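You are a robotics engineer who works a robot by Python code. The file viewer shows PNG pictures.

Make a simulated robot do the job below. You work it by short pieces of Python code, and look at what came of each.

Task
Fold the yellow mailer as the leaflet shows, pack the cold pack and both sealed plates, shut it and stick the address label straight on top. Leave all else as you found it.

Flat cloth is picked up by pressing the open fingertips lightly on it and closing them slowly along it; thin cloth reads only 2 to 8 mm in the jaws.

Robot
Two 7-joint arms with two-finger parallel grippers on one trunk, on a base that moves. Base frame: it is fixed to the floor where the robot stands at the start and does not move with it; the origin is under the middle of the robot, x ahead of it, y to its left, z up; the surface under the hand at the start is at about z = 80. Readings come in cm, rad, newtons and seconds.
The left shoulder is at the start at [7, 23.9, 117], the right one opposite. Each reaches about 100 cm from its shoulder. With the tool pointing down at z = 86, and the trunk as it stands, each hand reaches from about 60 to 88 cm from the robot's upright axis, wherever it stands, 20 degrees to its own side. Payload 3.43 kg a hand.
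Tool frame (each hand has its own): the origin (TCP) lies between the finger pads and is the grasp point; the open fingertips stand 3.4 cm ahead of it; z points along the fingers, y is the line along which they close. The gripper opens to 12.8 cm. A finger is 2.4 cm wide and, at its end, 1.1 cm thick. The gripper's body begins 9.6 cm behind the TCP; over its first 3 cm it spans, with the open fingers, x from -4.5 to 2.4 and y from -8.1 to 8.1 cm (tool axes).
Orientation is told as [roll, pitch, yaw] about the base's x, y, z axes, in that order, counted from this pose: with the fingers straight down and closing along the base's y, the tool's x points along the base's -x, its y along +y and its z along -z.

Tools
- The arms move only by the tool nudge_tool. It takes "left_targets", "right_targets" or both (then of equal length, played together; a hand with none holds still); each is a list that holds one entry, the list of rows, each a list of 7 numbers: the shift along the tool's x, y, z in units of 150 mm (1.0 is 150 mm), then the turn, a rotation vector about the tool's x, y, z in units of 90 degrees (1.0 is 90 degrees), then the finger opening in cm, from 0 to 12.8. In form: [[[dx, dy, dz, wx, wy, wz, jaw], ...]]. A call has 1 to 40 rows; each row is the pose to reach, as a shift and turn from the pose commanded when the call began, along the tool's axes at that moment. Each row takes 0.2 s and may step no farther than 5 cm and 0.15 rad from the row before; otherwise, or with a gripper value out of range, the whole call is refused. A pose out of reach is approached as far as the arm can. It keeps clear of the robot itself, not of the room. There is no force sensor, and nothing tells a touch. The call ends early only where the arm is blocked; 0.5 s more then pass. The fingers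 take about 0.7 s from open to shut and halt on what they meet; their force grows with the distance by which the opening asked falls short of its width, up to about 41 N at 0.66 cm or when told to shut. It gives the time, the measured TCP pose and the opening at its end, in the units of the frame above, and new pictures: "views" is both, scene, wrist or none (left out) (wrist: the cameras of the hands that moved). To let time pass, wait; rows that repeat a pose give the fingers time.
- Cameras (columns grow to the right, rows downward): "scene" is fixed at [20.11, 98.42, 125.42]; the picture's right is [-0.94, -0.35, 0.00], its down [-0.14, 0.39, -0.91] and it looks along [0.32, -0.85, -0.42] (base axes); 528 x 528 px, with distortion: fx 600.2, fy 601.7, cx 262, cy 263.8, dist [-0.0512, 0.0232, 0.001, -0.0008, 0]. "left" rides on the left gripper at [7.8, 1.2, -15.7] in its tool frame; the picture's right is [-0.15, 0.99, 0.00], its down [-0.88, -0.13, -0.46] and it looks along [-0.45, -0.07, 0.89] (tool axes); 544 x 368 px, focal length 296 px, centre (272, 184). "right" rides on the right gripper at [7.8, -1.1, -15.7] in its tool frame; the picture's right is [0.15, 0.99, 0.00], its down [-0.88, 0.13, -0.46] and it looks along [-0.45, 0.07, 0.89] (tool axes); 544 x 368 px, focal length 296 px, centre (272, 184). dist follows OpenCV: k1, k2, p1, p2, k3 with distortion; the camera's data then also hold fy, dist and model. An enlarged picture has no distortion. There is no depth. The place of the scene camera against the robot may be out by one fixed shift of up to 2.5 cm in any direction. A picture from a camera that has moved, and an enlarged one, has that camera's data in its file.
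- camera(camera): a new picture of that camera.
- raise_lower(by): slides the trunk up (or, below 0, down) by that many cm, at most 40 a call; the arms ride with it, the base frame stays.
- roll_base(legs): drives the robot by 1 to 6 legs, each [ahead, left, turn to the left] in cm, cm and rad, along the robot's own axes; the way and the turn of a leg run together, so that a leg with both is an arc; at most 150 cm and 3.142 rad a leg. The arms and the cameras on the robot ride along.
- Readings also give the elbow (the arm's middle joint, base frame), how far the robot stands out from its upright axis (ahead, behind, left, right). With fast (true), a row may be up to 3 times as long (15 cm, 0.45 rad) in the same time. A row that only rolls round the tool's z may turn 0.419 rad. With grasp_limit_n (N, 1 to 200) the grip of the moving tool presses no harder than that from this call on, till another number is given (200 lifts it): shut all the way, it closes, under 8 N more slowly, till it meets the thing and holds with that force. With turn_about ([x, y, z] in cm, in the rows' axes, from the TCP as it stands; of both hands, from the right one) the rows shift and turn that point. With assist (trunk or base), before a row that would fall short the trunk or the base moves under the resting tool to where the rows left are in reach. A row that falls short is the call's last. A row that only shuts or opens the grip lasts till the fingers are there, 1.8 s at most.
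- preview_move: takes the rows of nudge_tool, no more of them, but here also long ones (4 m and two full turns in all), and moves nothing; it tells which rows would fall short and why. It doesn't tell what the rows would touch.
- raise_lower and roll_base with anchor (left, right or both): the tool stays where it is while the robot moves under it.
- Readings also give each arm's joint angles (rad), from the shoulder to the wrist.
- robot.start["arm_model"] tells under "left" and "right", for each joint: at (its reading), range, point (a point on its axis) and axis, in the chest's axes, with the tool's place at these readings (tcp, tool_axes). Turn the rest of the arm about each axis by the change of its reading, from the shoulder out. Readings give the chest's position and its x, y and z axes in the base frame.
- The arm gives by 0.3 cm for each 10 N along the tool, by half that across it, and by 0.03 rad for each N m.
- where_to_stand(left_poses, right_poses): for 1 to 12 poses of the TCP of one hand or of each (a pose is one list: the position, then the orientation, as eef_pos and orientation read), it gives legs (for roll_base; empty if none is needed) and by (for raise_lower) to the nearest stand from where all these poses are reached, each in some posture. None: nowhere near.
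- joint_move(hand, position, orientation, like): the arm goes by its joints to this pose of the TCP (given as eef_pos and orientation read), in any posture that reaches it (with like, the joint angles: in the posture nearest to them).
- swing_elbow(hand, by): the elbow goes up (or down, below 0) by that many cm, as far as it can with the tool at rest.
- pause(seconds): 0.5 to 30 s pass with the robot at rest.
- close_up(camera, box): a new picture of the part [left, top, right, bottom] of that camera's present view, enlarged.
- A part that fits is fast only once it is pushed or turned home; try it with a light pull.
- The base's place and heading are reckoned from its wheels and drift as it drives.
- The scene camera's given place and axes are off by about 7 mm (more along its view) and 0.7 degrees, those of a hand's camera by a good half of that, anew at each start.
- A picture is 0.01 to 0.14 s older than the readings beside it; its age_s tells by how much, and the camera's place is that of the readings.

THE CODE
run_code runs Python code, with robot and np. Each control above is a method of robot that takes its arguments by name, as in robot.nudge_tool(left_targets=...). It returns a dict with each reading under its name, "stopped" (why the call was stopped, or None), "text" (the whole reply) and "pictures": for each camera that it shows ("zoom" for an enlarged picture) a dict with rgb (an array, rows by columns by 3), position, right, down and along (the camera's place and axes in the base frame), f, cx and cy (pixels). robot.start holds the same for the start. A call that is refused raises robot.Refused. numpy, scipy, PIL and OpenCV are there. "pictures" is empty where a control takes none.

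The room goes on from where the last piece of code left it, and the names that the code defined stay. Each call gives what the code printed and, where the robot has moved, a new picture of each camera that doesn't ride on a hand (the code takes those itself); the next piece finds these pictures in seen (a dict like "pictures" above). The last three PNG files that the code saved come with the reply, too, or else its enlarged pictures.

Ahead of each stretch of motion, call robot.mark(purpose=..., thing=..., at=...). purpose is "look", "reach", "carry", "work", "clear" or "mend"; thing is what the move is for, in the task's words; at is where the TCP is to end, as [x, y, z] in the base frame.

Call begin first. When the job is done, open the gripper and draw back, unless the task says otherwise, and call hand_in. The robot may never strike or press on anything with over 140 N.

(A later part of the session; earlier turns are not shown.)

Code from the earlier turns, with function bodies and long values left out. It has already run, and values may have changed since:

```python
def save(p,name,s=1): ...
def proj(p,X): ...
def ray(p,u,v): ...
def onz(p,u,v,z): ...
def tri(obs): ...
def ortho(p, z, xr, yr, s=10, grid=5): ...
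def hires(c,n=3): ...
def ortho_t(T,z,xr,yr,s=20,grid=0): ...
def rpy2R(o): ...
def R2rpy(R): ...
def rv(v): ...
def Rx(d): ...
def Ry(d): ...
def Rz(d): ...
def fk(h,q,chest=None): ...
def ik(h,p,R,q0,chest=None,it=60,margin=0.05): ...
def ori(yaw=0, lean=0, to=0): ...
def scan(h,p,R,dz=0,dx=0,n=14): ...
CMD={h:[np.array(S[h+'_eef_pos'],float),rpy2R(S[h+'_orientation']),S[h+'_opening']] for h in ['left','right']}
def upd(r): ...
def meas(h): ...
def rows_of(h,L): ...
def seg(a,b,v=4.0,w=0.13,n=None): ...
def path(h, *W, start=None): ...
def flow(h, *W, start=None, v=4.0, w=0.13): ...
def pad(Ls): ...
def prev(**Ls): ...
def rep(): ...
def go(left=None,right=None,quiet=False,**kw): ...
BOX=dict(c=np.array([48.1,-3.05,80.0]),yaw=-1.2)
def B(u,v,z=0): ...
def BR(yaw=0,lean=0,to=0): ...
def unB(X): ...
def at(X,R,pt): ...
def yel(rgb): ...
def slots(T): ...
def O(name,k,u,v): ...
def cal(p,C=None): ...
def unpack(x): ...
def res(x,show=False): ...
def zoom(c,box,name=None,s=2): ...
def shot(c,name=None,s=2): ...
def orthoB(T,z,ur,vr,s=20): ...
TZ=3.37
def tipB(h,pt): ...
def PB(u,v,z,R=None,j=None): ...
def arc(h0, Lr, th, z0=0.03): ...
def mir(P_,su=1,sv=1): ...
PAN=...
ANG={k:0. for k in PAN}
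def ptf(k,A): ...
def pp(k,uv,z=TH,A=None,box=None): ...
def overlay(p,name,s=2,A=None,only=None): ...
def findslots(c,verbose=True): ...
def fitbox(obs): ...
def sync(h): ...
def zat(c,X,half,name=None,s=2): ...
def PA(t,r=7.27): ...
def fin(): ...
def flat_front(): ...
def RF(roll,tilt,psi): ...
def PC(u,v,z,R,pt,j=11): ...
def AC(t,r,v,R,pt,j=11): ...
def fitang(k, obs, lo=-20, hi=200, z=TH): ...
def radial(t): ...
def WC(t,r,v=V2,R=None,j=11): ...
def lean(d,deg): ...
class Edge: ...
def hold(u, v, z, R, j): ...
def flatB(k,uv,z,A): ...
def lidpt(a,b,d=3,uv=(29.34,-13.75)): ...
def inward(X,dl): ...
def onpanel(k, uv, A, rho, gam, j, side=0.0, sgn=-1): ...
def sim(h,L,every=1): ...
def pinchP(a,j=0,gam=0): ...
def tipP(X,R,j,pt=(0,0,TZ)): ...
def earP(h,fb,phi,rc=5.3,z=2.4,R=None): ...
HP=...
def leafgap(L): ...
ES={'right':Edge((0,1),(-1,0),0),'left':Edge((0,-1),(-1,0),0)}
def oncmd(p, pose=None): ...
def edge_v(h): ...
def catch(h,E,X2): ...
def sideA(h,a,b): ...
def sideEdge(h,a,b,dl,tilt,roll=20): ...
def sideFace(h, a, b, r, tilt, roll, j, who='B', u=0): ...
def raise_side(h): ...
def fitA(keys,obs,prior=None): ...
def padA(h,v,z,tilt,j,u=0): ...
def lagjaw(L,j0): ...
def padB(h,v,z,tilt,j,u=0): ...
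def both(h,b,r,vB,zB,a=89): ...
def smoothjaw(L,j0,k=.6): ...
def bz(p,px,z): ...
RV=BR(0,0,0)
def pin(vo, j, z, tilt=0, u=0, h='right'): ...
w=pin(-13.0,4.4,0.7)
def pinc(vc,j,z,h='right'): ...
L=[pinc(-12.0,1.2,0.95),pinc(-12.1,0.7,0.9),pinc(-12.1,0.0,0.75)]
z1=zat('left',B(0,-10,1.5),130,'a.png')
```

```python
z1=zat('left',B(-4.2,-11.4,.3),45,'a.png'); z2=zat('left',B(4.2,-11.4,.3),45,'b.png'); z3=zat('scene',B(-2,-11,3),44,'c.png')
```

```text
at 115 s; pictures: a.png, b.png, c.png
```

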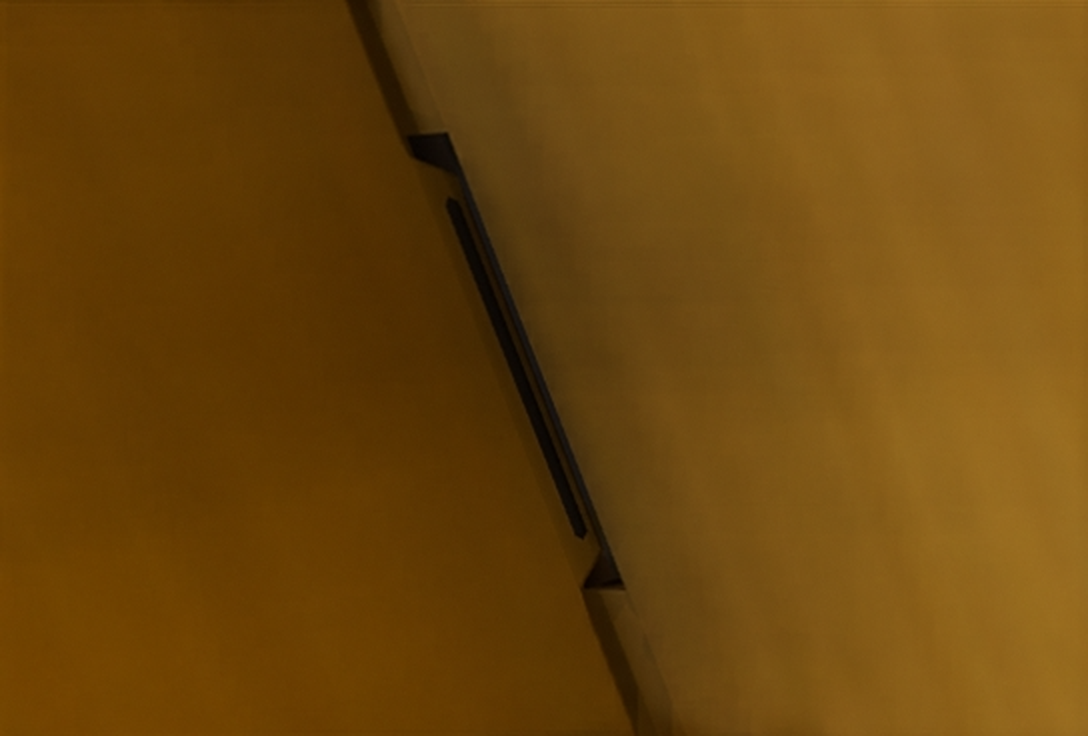

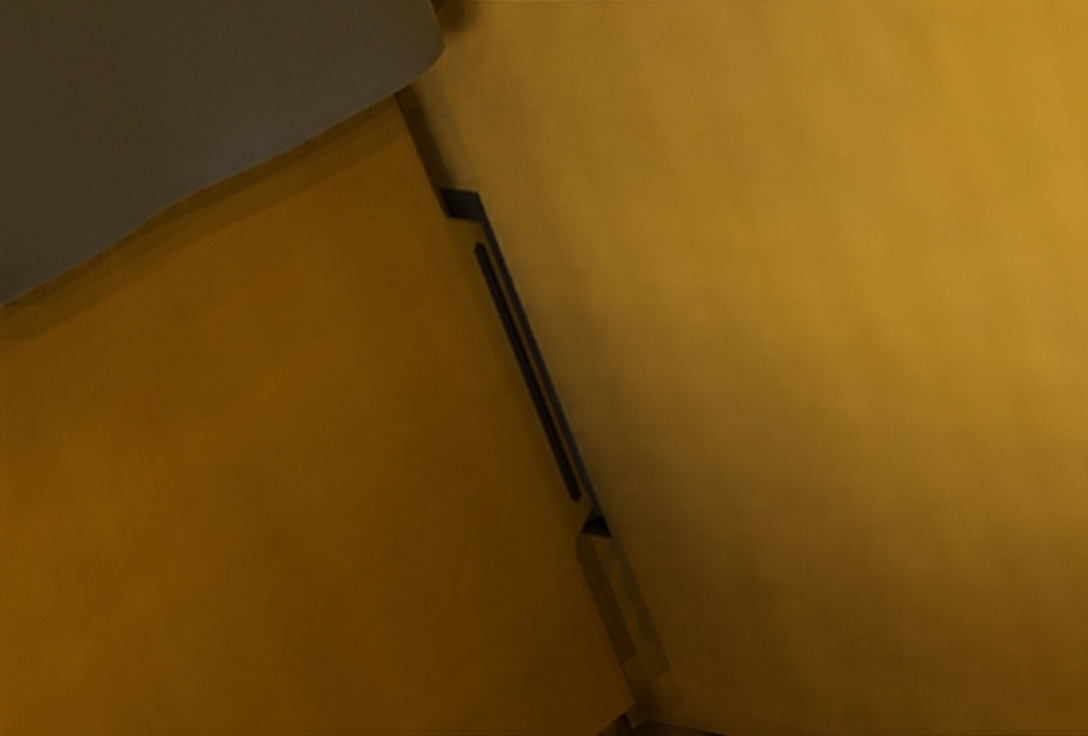

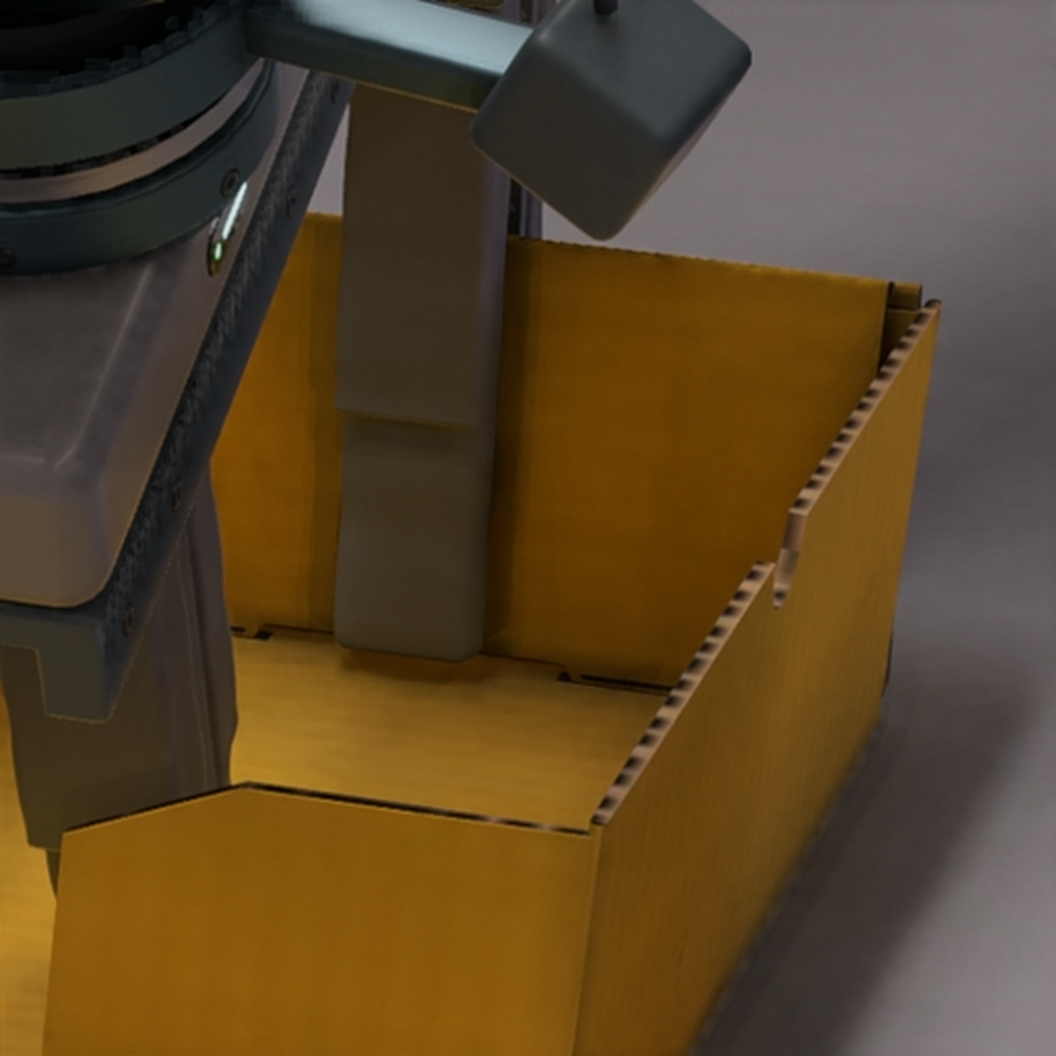

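```python
robot.mark(purpose='clear',thing='right side wall of the mailer',at=pinc(-12.0,3,2.0)[0].tolist())
L=[pinc(-12.25,1.3,0.7),pinc(-12.1,2.2,0.7),pinc(-12.0,3.0,1.0),pinc(-12.0,3.0,2.0)]
go(right=L)
z1=zat('left',B(-4.2,-11.4,.3),45,'a.png'); z2=zat('left',B(0,-10,1.5),130,'b.png'); p3=shot('right','c.png')
```

```text
left pos [48.16  2.09 83.58] err [ 0.19 -0.17  0.61] rot err [-0.72 -0.18 -0.25] jaw 0.0 / 0 q [ 1.28  0.54 -1.92  1.94 -1.99  0.77 -1.62]
right pos [ 48.09 -14.73  85.4 ] err [-0.01  0.27  0.1 ] rot err [-0.    0.06  0.21] jaw 3.03 / 3.0 q [ 1.07  0.65 -1.54  2.02  1.09 -1.5   1.37]
t 115.9 chest [0.42, -0.15, 129.99] base [-0.07, -0.1, 0.003]
at 116 s; pictures: scene, a.png, b.png, c.png
```

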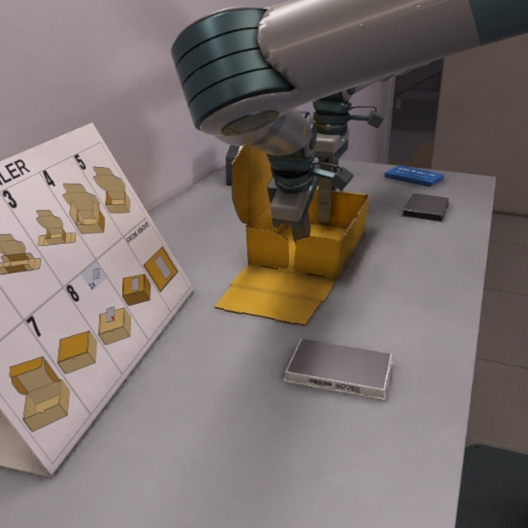

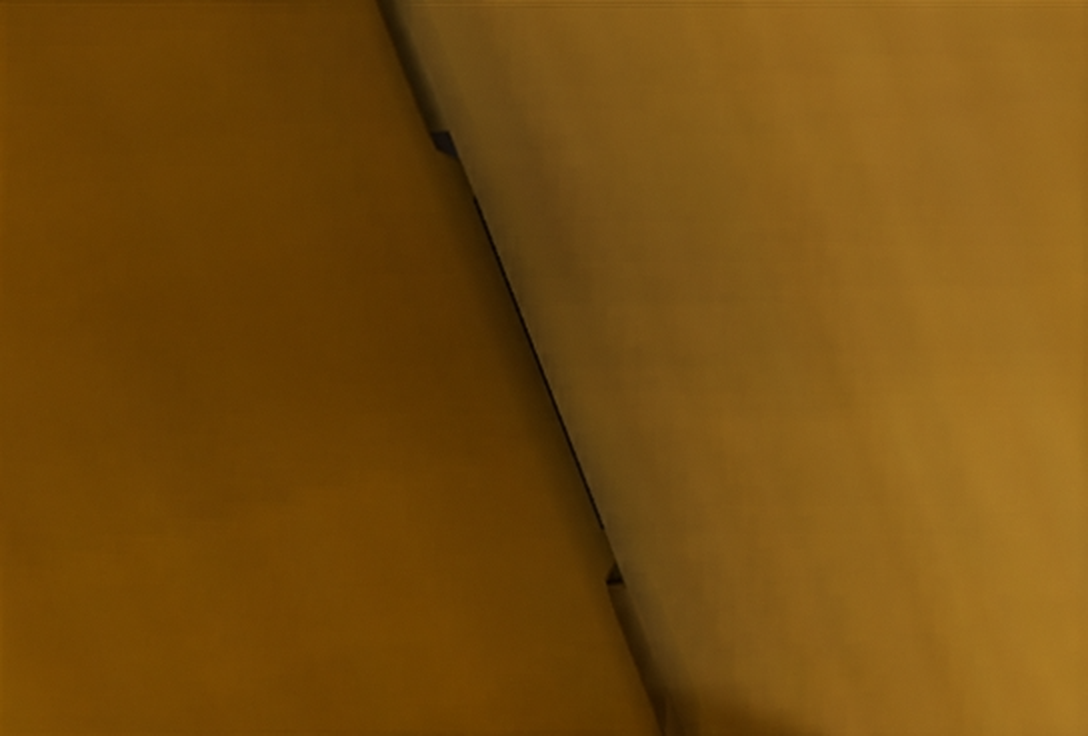

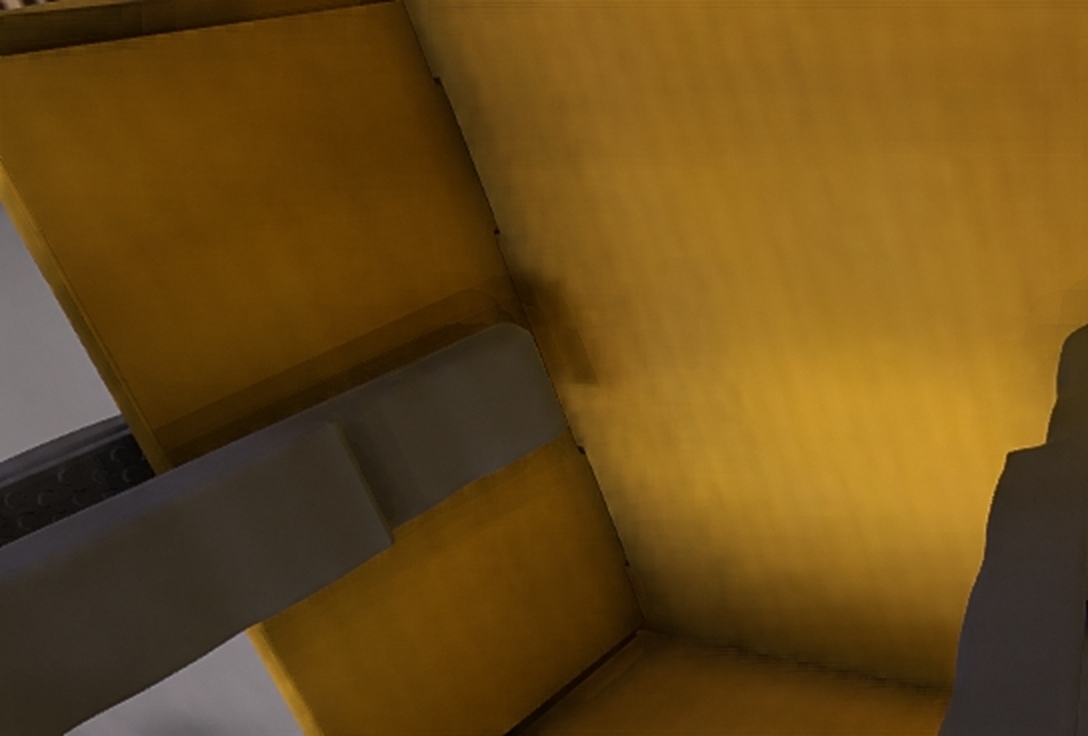

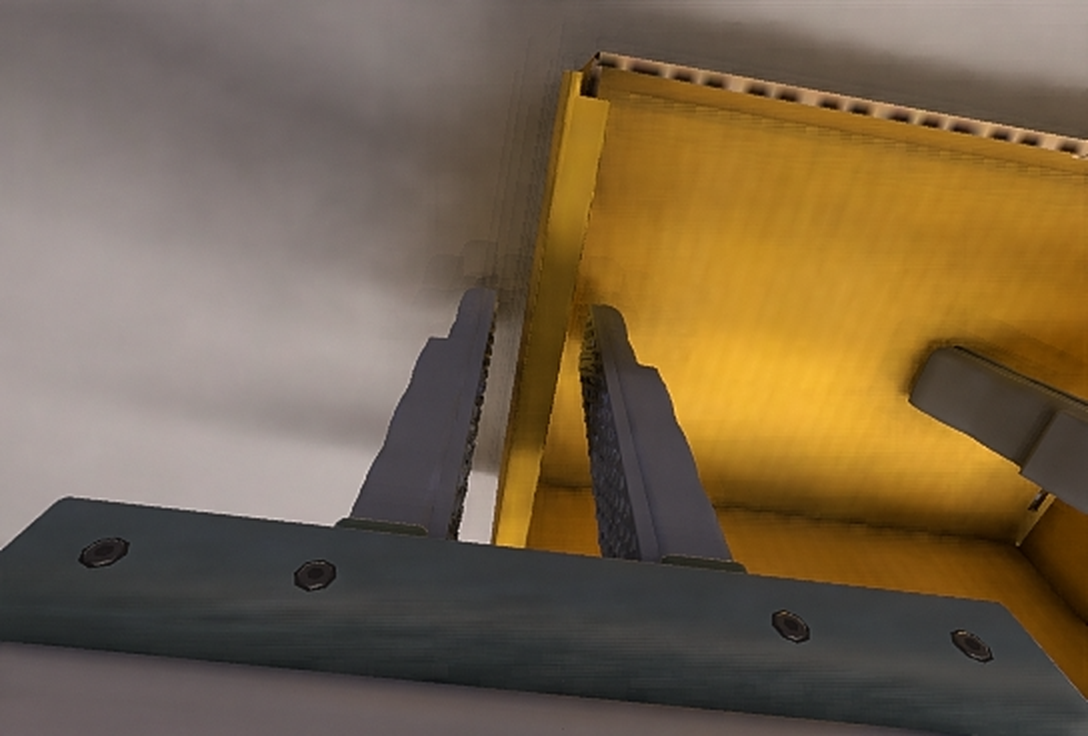

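```python
ANG.update(sR=90,pR=90,iR=90)
BOX['c'][1]-=0.15
RHR=BR(0,25,-90); RHL=BR(0,25,90)
def handgap(La,Lb):
    from scipy.spatial import cKDTree
    Ls=pad({'a':La,'b':Lb}); return [round(float(cKDTree(a[0]+HP@a[1].T).query(b[0]+HP@b[1].T)[0].min()),1) for a,b in zip(Ls['a'],Ls['b'])]
hov=ES['left'].P((-1.15,28.4,1.2),0,2.2,1,1)
LL=flow('left',hold(0,5.5,4,BR(0,22,90),0),hold(0,9,9.8,BR(0,15,90),1),hold(0,17,10,BR(0,8,90),6),hold(0,22.3,6,hov[1],11),hov,v=3.5)
LR=flow('right',hold(0,-12,7,RV,3),hold(0,-11.6,9.4,BR(0,5,-90),2),hold(0,-7.5,9.6,BR(0,15,-90),0),hold(0,-5,5.5,BR(0,23,-90),0),hold(0,-4,1.2,RHR,0),v=3.5)
LR+=path('right',hold(0,-4,-.4,RHR,0)+(0.8,),start=LR[-1])
print(len(LL),len(LR),handgap(LL,LR),leafgap(LL))
for p,R,j in LL: print(unB(p+R@[0,0,TZ]).round(1),round(j,1))
for p,R,j in LR: print(unB(p+R@[0,0,TZ]).round(1),round(j,1))
prev(left=LL,right=LR)
```

```text
9 10 [9.4, 10.4, 11.5, 11.9, 14.7, 17.7, 19.8, 20.1, 20.3, 20.2] 10.926910477143679
[0.  5.  3.2] 0.0
[-0.   6.4  6.6] 0.3
[-0.   8.2  9.7] 0.8
[-0.  10.9 10.3] 2.4
[ 0.  14.8 10.5] 4.6
[ 0.  18.2 10.2] 7.0
[ 0.  21.4  7.9] 9.6
[-0.  22.6  4.9] 11.0
[-0.1 22.9  1.4] 11.0
[  0. -12.   5.] 3.0
[  0.  -11.9   8.3] 2.6
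[  0.  -10.6   9.7] 1.3
[ 0.  -7.6  9.8] 0.0
[ 0.  -5.7  7.6] 0.0
[-0.  -4.6  4.5] 0.0
[-0.  -4.   1.5] 0.0
[-0. -4.  1.] 0.0
[-0.  -4.   0.5] 0.0
[-0.  -4.  -0.1] 0.0
preview 10 every row is in reach
at 116 s; pictures: scene
```

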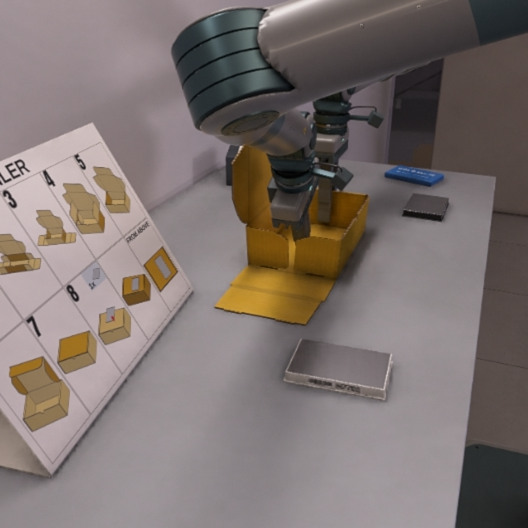

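```python
LR=[(p,R,j2) for (p,R,j),j2 in zip(LR,[3,3,3,2.4,1.2,0,0,0,0,0])]
robot.mark(purpose='reach',thing='left side wall of the mailer',at=hov[0].tolist())
go(left=LL,right=LR)
ve=edge_v('left')
p2=shot('left','a.png'); p3=shot('right','b.png'); overlay(p2,'a.png')
```

```text
left pos [47.64 19.92 84.7 ] err [-0.11  0.05 -0.01] rot err [-0.21 -0.13 -0.11] jaw 10.98 / 11.0 q [ 1.45  0.71 -2.08  2.05 -1.95  1.06 -1.7 ]
right pos [48.08 -8.39 83.63] err [0.03 0.18 0.71] rot err [ 0.21 -0.34  0.21] jaw 0.0 / 0 q [ 0.9   0.7  -1.41  1.97  1.15 -1.09  1.19]
t 118.1 chest [0.51, 0.03, 130.12] base [-0.07, -0.1, 0.003]
45 slope deg -0.32654760513815534 v 27.80328706816333
at 118 s; pictures: scene, b.png, a.png
```

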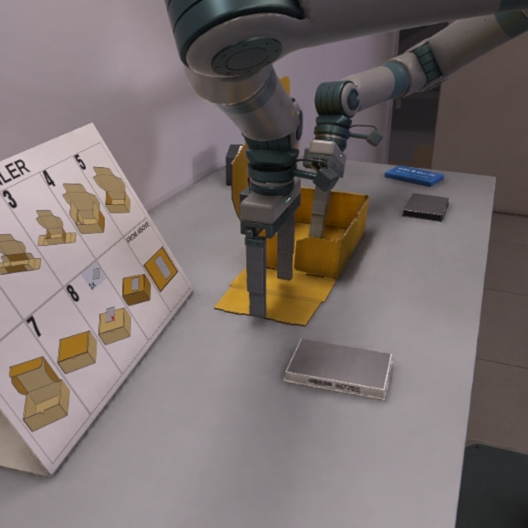

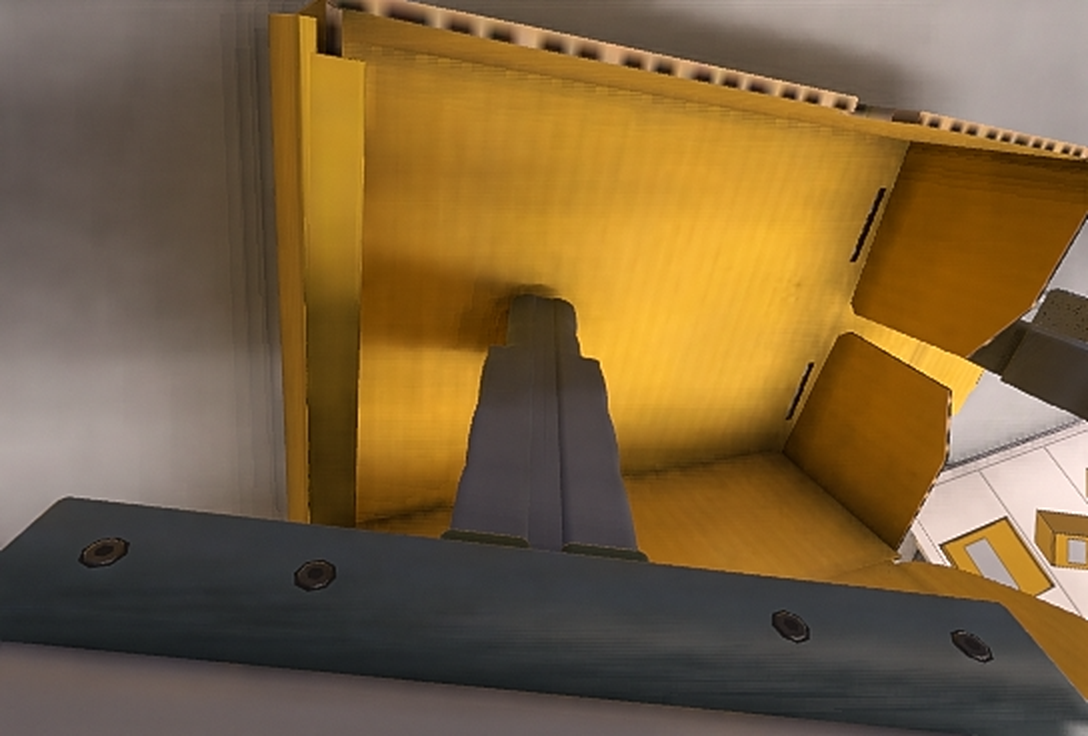

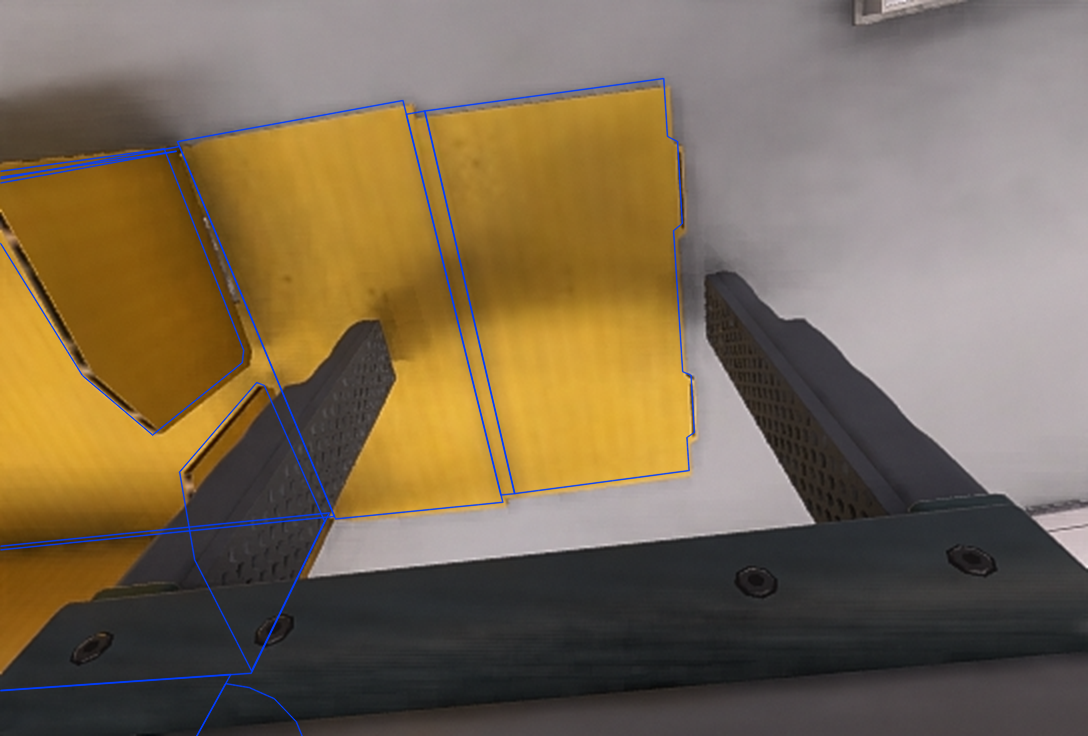

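```python
BOX['c'][1]+=0.12; BOX['c'][0]+=0.1
h='left'
L=catch(h,ES[h],np.array([-1.15,27.68,0]))
robot.mark(purpose='work',thing='left side wall of the mailer',at=L[-1][0].tolist())
go(left=path(h,*L))
p2=shot('left','a.png'); z=zat('scene',B(0,22,2),70,'b.png')
```

```text
left pos [46.91 19.75 86.33] err [-0.08  0.37 -0.15] rot err [ 0.13 -0.36  0.03] jaw 11.03 / 11.0 q [ 1.35  0.85 -2.05  2.3  -2.55  1.09 -1.29]
right pos [48.09 -8.39 83.62] err [0.04 0.18 0.7 ] rot err [ 0.1  -0.23  0.21] jaw 0.0 / 0 q [ 0.9   0.7  -1.4   1.98  1.15 -1.1   1.19]
t 121.2 chest [0.26, 0.17, 129.78] base [-0.07, -0.1, 0.003]
at 121 s; pictures: scene, a.png, b.png
```

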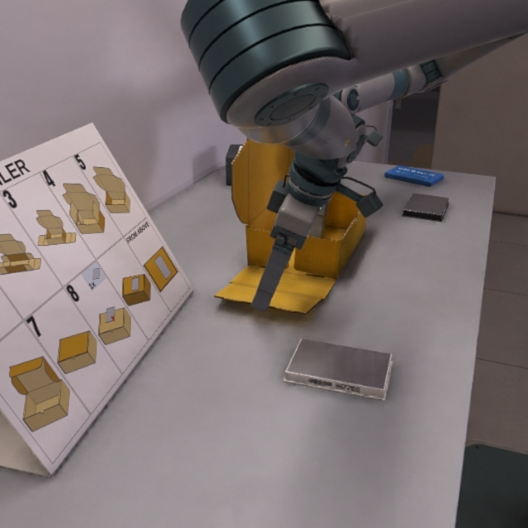

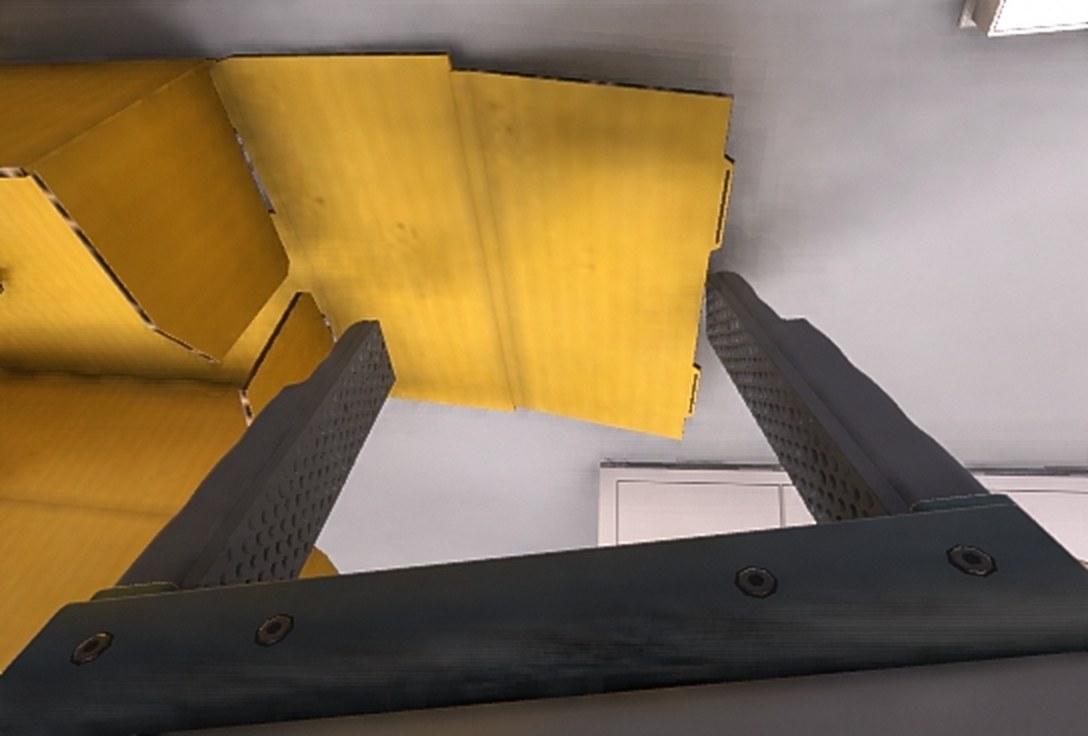

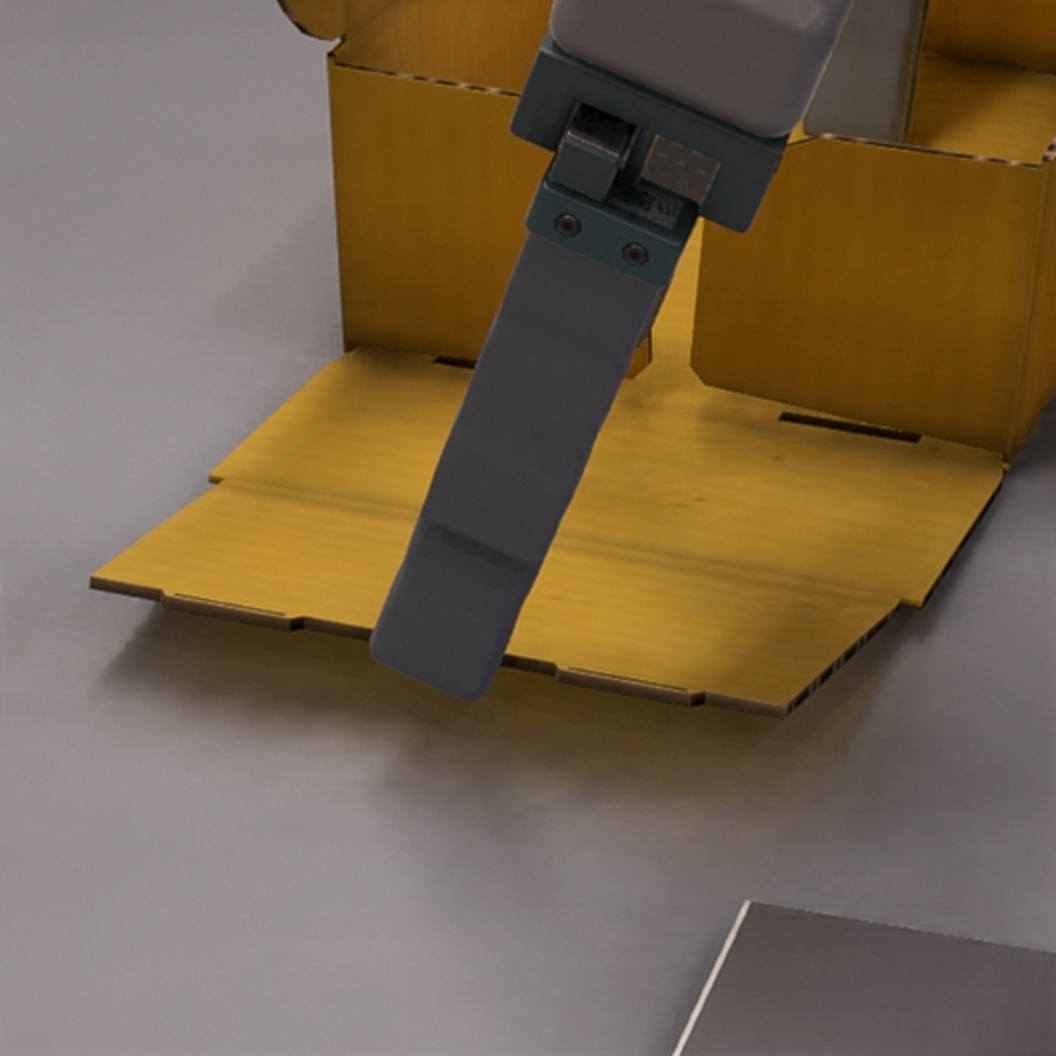

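```python
h='left'
W=raise_side(h)+[sideFace(h,90,99,4.5,0,0,0)]
L=path(h,*[w+(3.5,) for w in W])
print(len(L),leafgap(L),min(handgap(L,[tuple(CMD['right'])])))
if prev(left=L):
    robot.mark(purpose='work',thing='left side wall of the mailer',at=L[-1][0].tolist())
    go(left=L)
    p2=shot('left','a.png'); z=zat('scene',B(0,10,6),70,'b.png'); p3=shot('right','c.png')
```

```text
15 12.77920071984431 6.5
preview 15 every row is in reach
left pos [47.97  4.06 91.22] err [-0.09 -0.01  0.22] rot err [-0.34 -0.35 -0.03] jaw 0.04 / 0.0 q [ 1.66  0.29 -2.12  2.   -1.74  1.05 -1.4 ]
right pos [48.09 -8.41 83.62] err [0.04 0.16 0.7 ] rot err [ 0.56 -0.22  0.09] jaw 0.0 / 0 q [ 0.91  0.7  -1.41  1.97  1.15 -1.09  1.19]
t 124.5 chest [0.51, -0.03, 130.1] base [-0.07, -0.1, 0.003]
at 125 s; pictures: scene, a.png, b.png, c.png
```

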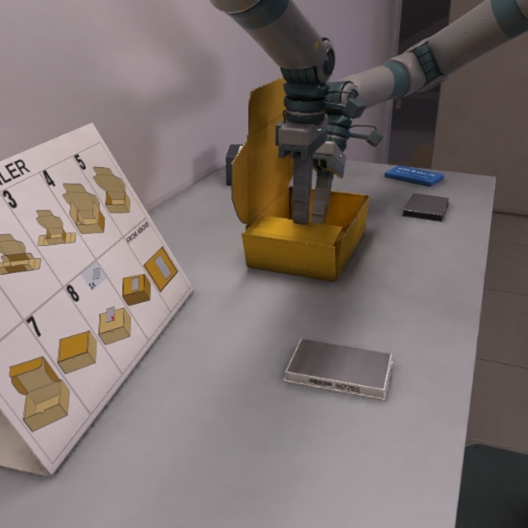

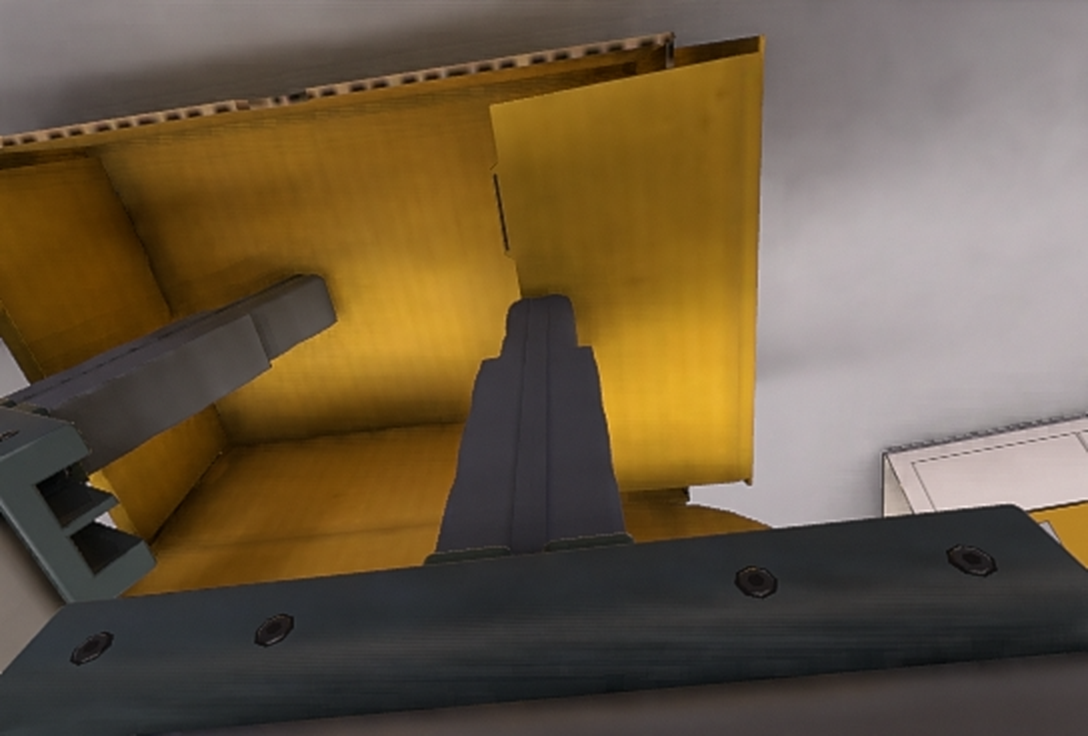

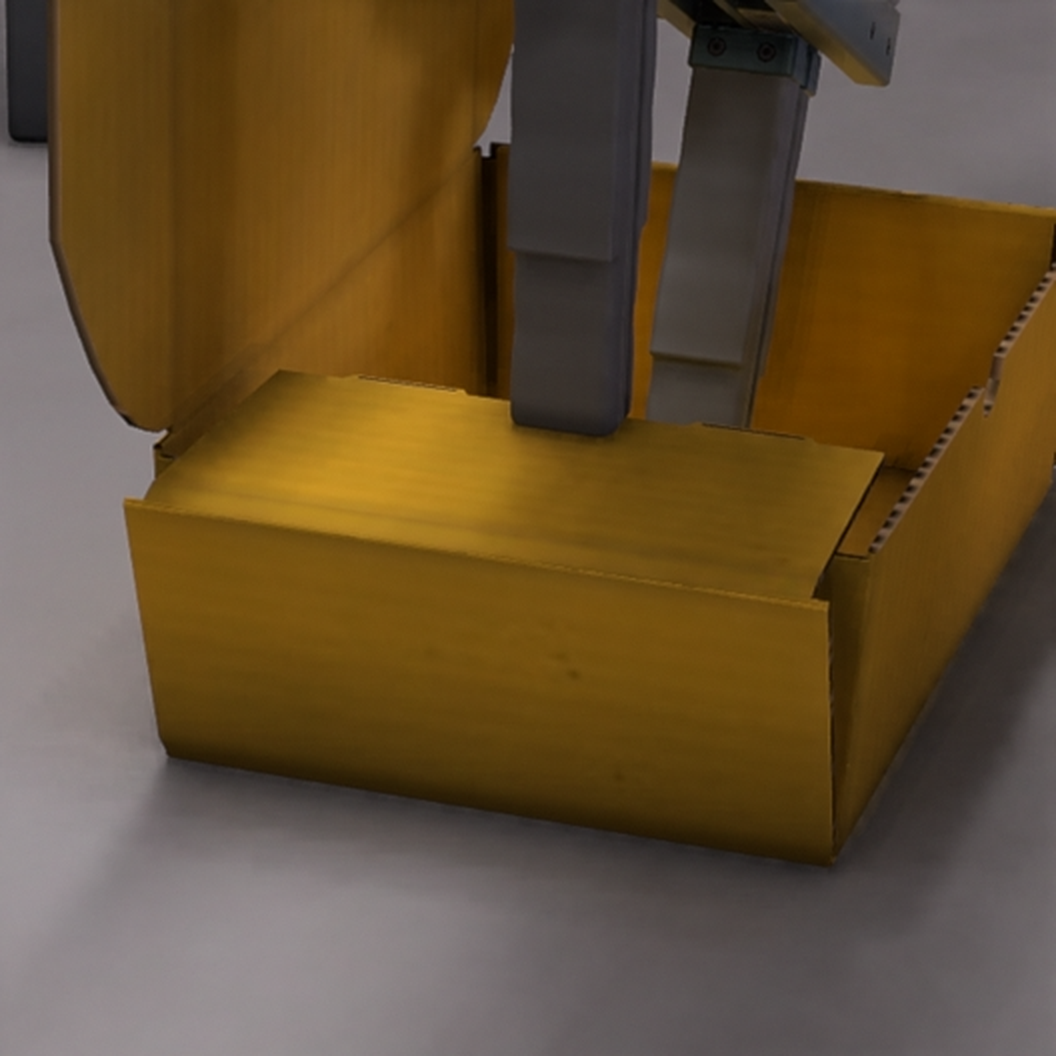

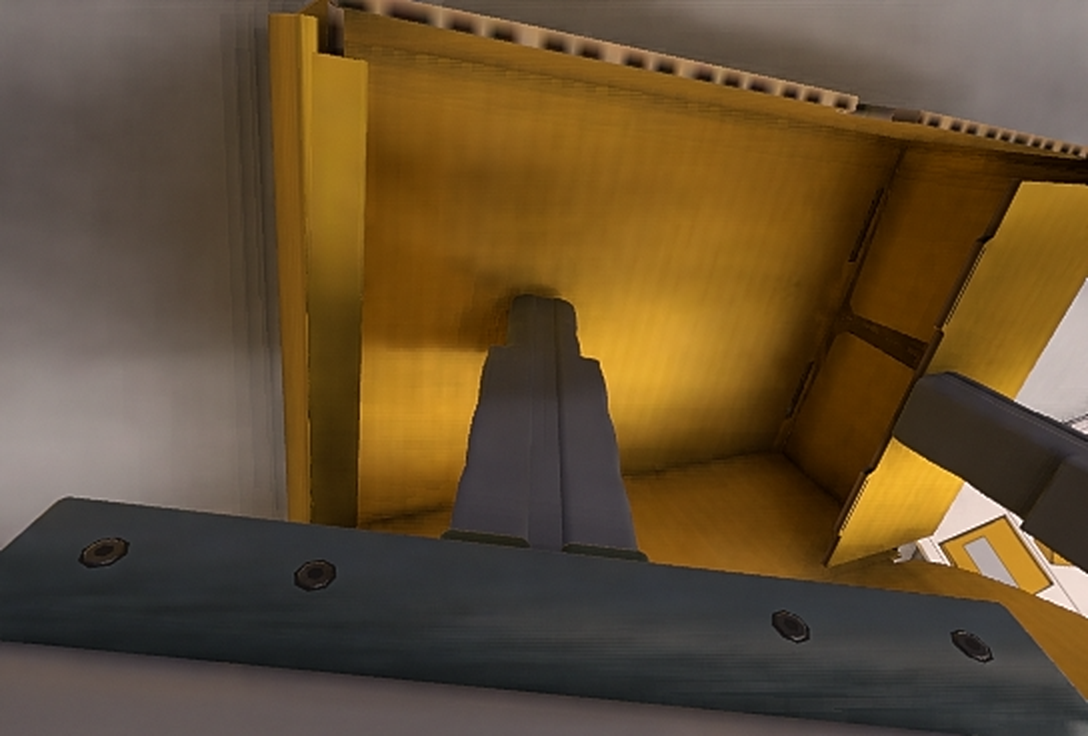

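```python
h='left'
W=[padB(h,*x) for x in [(7.7,8.3,6,2.5),(9.2,9.3,14,5),(11.2,10.0,22,7.5),(13.2,10.2,30,9.5),(15.2,9.8,38,10.8),(16.8,8.8,46,11.6),(17.6,7.4,53,11.6)]]
L=smoothjaw(path(h,*W),0,.4)[:-1]
print(len(L),leafgap(L),min(handgap(L,[tuple(CMD['right'])])))
if prev(left=L):
    robot.mark(purpose='reach',thing='left side wall of the mailer',at=L[-1][0].tolist())
    go(left=L)
    p2=shot('left','a.png'); z=zat('scene',B(0,13,8),70,'b.png'); p3=shot('right','c.png')
```

```text
12 15.578292372632955 7.6
preview 12 every row is in reach
left pos [47.92 13.91 93.89] err [-0.07  0.14 -0.1 ] rot err [-0.23 -0.23 -0.25] jaw 11.85 / 11.6 q [ 1.26  1.02 -1.82  2.01 -1.06  0.49 -2.71]
right pos [48.09 -8.39 83.62] err [0.04 0.18 0.7 ] rot err [ 0.1  -0.23  0.15] jaw 0.0 / 0 q [ 0.91  0.7  -1.42  1.97  1.15 -1.09  1.19]
t 127.6 chest [0.31, 0.07, 129.9] base [-0.07, -0.1, 0.003]
at 128 s; pictures: scene, a.png, b.png, c.png
```

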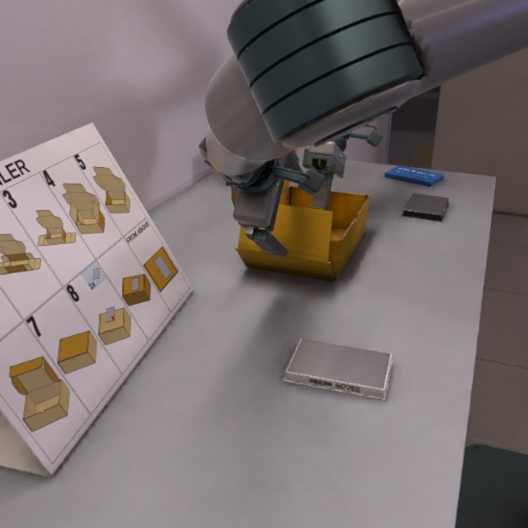

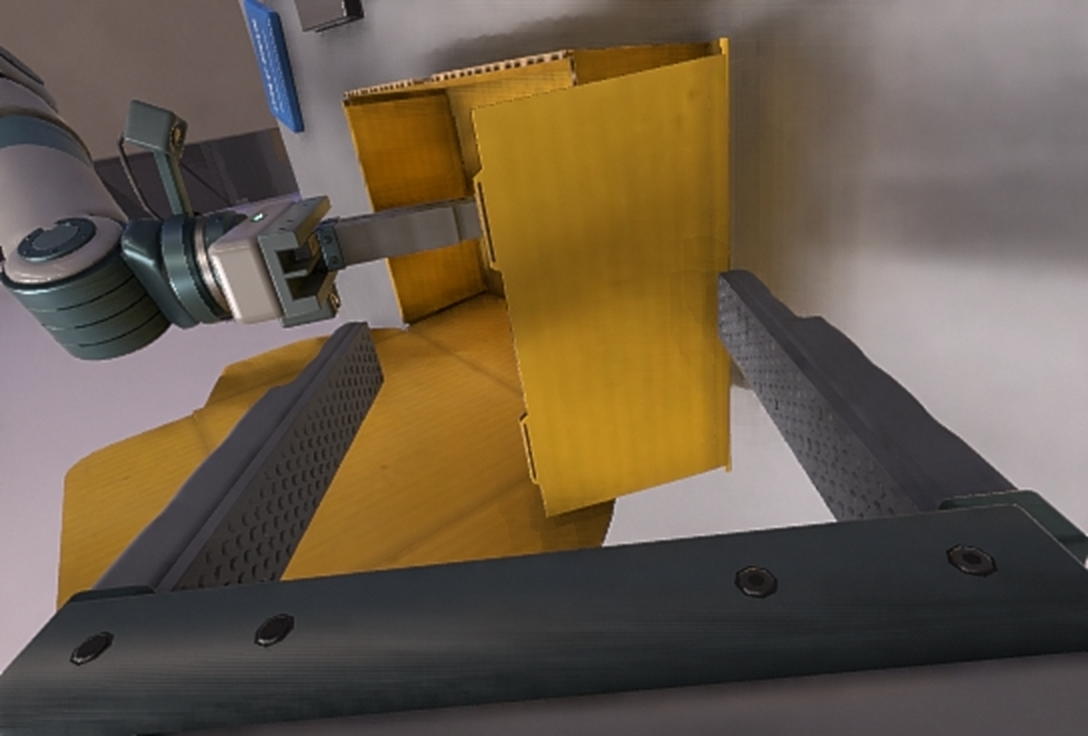

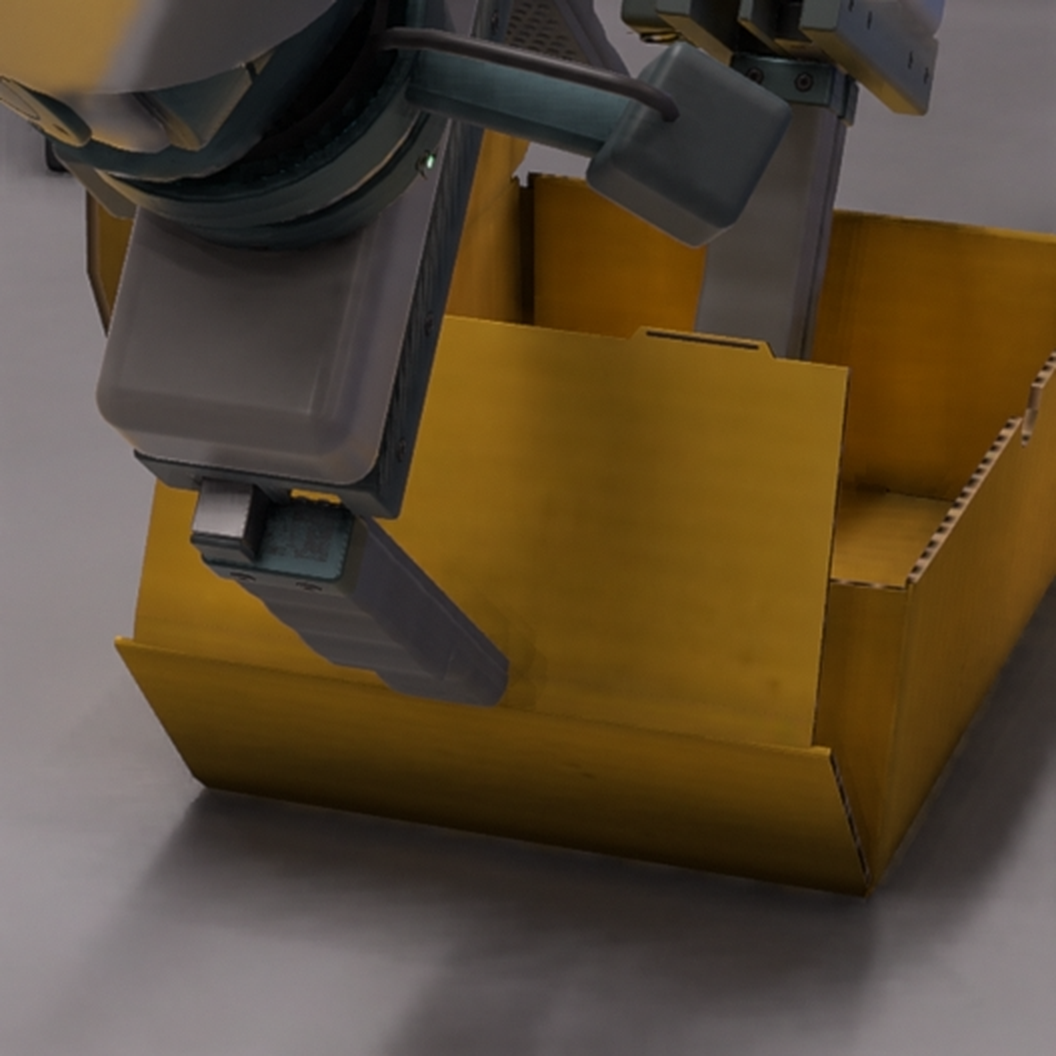

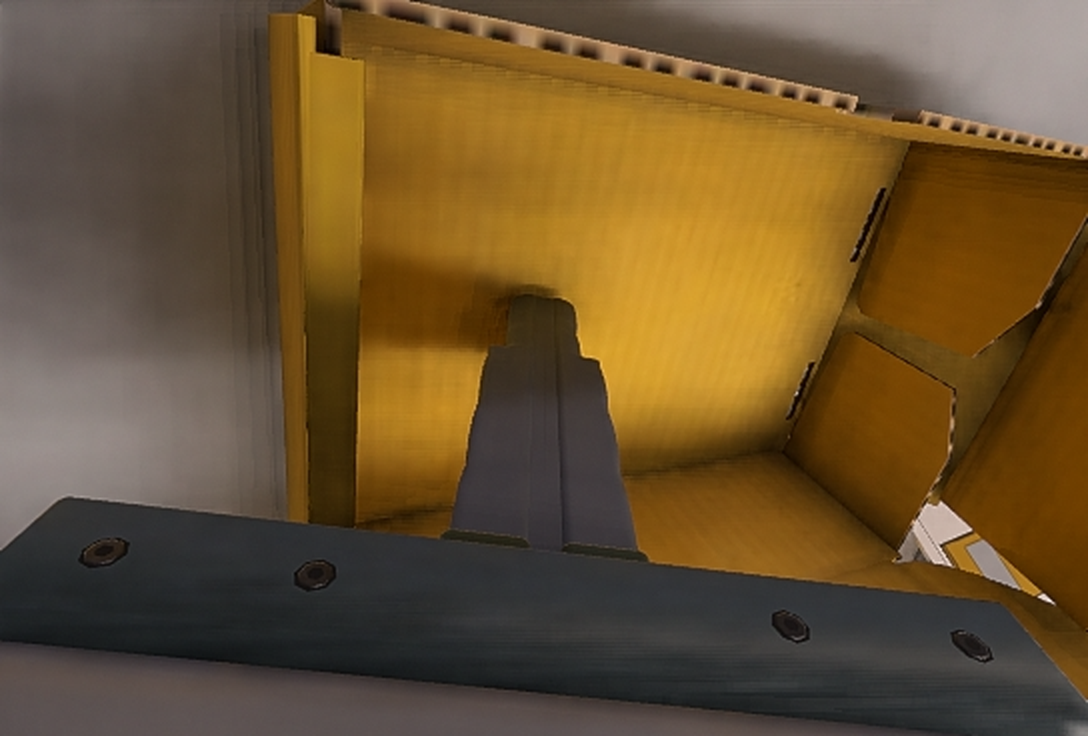

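```python
print(PAN['sL'][3],PAN['iL'][3])
us=abs(PAN['sL'][3][0][0]); ui=abs(PAN['iL'][3][0][0])
obs=[(z,'sL',(-us,19.7,0),(830,748)),(z,'sL',(us,19.7,0),(115,638)),(z,'iL',(-ui,27.68,0),(848,368)),(p2,'iL',(-ui,27.68,0),(472,109)),(p2,'iL',(ui,27.68,0),(548,516)),(p2,'sL',(-us,19.7,0),(729,39)),(p2,'sL',(us,19.7,0),(731,470))]
ANG.update(sL=50,pL=35,iL=35)
fitA(['sL','pL','iL'],obs,prior=lambda A:[(A['pL']-A['iL'])/5])
print(flatB('sL',(0,19.7),0,ANG),flatB('iL',(0,20.3),0,ANG),flatB('iL',(0,27.68),0,ANG))
```

```text
[(-8.03, 12.05), (-8.03, 19.7), (8.03, 19.7), (8.03, 12.05)] [(-7.63, 20.3), (-7.35, 27.68), (-5.7, 27.68), (-5.5, 27.98), (-2.9, 27.98), (-2.7, 27.68), (2.7, 27.68), (2.9, 27.98), (5.5, 27.98), (5.7, 27.68), (7.35, 27.68), (7.63, 20.3)]
{'sL': np.float64(48.2), 'pL': np.float64(31.9), 'iL': np.float64(33.4)} [ 1.3  2.8  1.   2.5  6.5  1.1 -2.1 -9.   0.2  2.3 -1.4 -0.9 -0.4  0.1 -0.3]
[ 0.   17.24  5.74] [ 0.   17.37  6.47] [ 0.   14.43 13.24]
at 128 s; pictures: none, as the robot has not moved
```

```python
h='left'
W=[padB(h,*x) for x in [(18.4,6.2,54,11.6),(18.3,4.7,54,11.6),(16.9,4.0,54,11),(15.5,4.4,54,10.5),(14.1,5.2,54,10.5),(12.8,5.8,54,10.5),(12.75,5.8,47,9.3),(12.7,5.8,40,8.2),(12.65,5.8,33,7.2)]]
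W+=[both(h,86,5,12.5,5.8),both(h,98,5,12.4,5.6),both(h,112,5,12.35,5.0),both(h,126,5,12.35,4.3),both(h,140,5,12.35,3.6)]
print([(round(w[2],1),unB(w[0]).round(1)) for w in W[-5:]])
W+=[padB(h,12.4,2.6,2,4.35),padB(h,12.45,1.6,0,4.35),padB(h,12.5,0.75,0,4.35)]
L=smoothjaw(path(h,*W),11.6)[:-1]
# no jaw steps under 0.3 cm
def cleanjaw(L,j0):
    out=[]; j=j0
    for p,R,x in L:
        if abs(x-j)>=0.3: j=x
        out.append((p,R,j))
    return out
L=cleanjaw(L,11.6); print([round(x[2],1) for x in L])
print(len(L),leafgap(L),min(handgap(L,[tuple(CMD['right'])])))
if prev(left=L):
    robot.mark(purpose='work',thing='left inner wall of the mailer',at=L[-1][0].tolist())
    go(left=L)
    p2=shot('left','a.png'); z=zat('scene',B(0,10,5),70,'b.png'); p3=zat('right',B(0,10,2),130,'c.png')
```

```text
[(6.4, array([-0. , 11.2, 10.3])), (6.0, array([-0. , 10.7,  9.8])), (5.6, array([-0. , 10.5,  9. ])), (5.0, array([ 0. , 10.6,  8.1])), (4.2, array([ 0. , 10.8,  7.3]))]
[11.6, 11.6, 11.6, 10.8, 10.5, 10.5, 10.0, 8.9, 7.8, 6.9, 6.3, 5.8, 5.3, 4.6, 4.2, 4.2, 4.2]
17 11.498119409275446 7.3
preview 17 every row is in reach
left pos [47.97  7.18 84.  ] err [-0.07 -0.12 -0.05] rot err [-0.34 -0.17 -0.37] jaw 4.22 / 4.24 q [ 1.54  0.32 -2.21  1.93 -1.87  0.97 -1.42]
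right pos [48.09 -8.41 83.62] err [0.04 0.16 0.7 ] rot err [ 0.39 -0.34  0.15] jaw 0.0 / 0 q [ 0.9   0.7  -1.42  1.97  1.15 -1.08  1.19]
t 131.8 chest [0.34, -0.07, 130.33] base [-0.07, -0.1, 0.003]
at 132 s; pictures: scene, a.png, b.png, c.png
```

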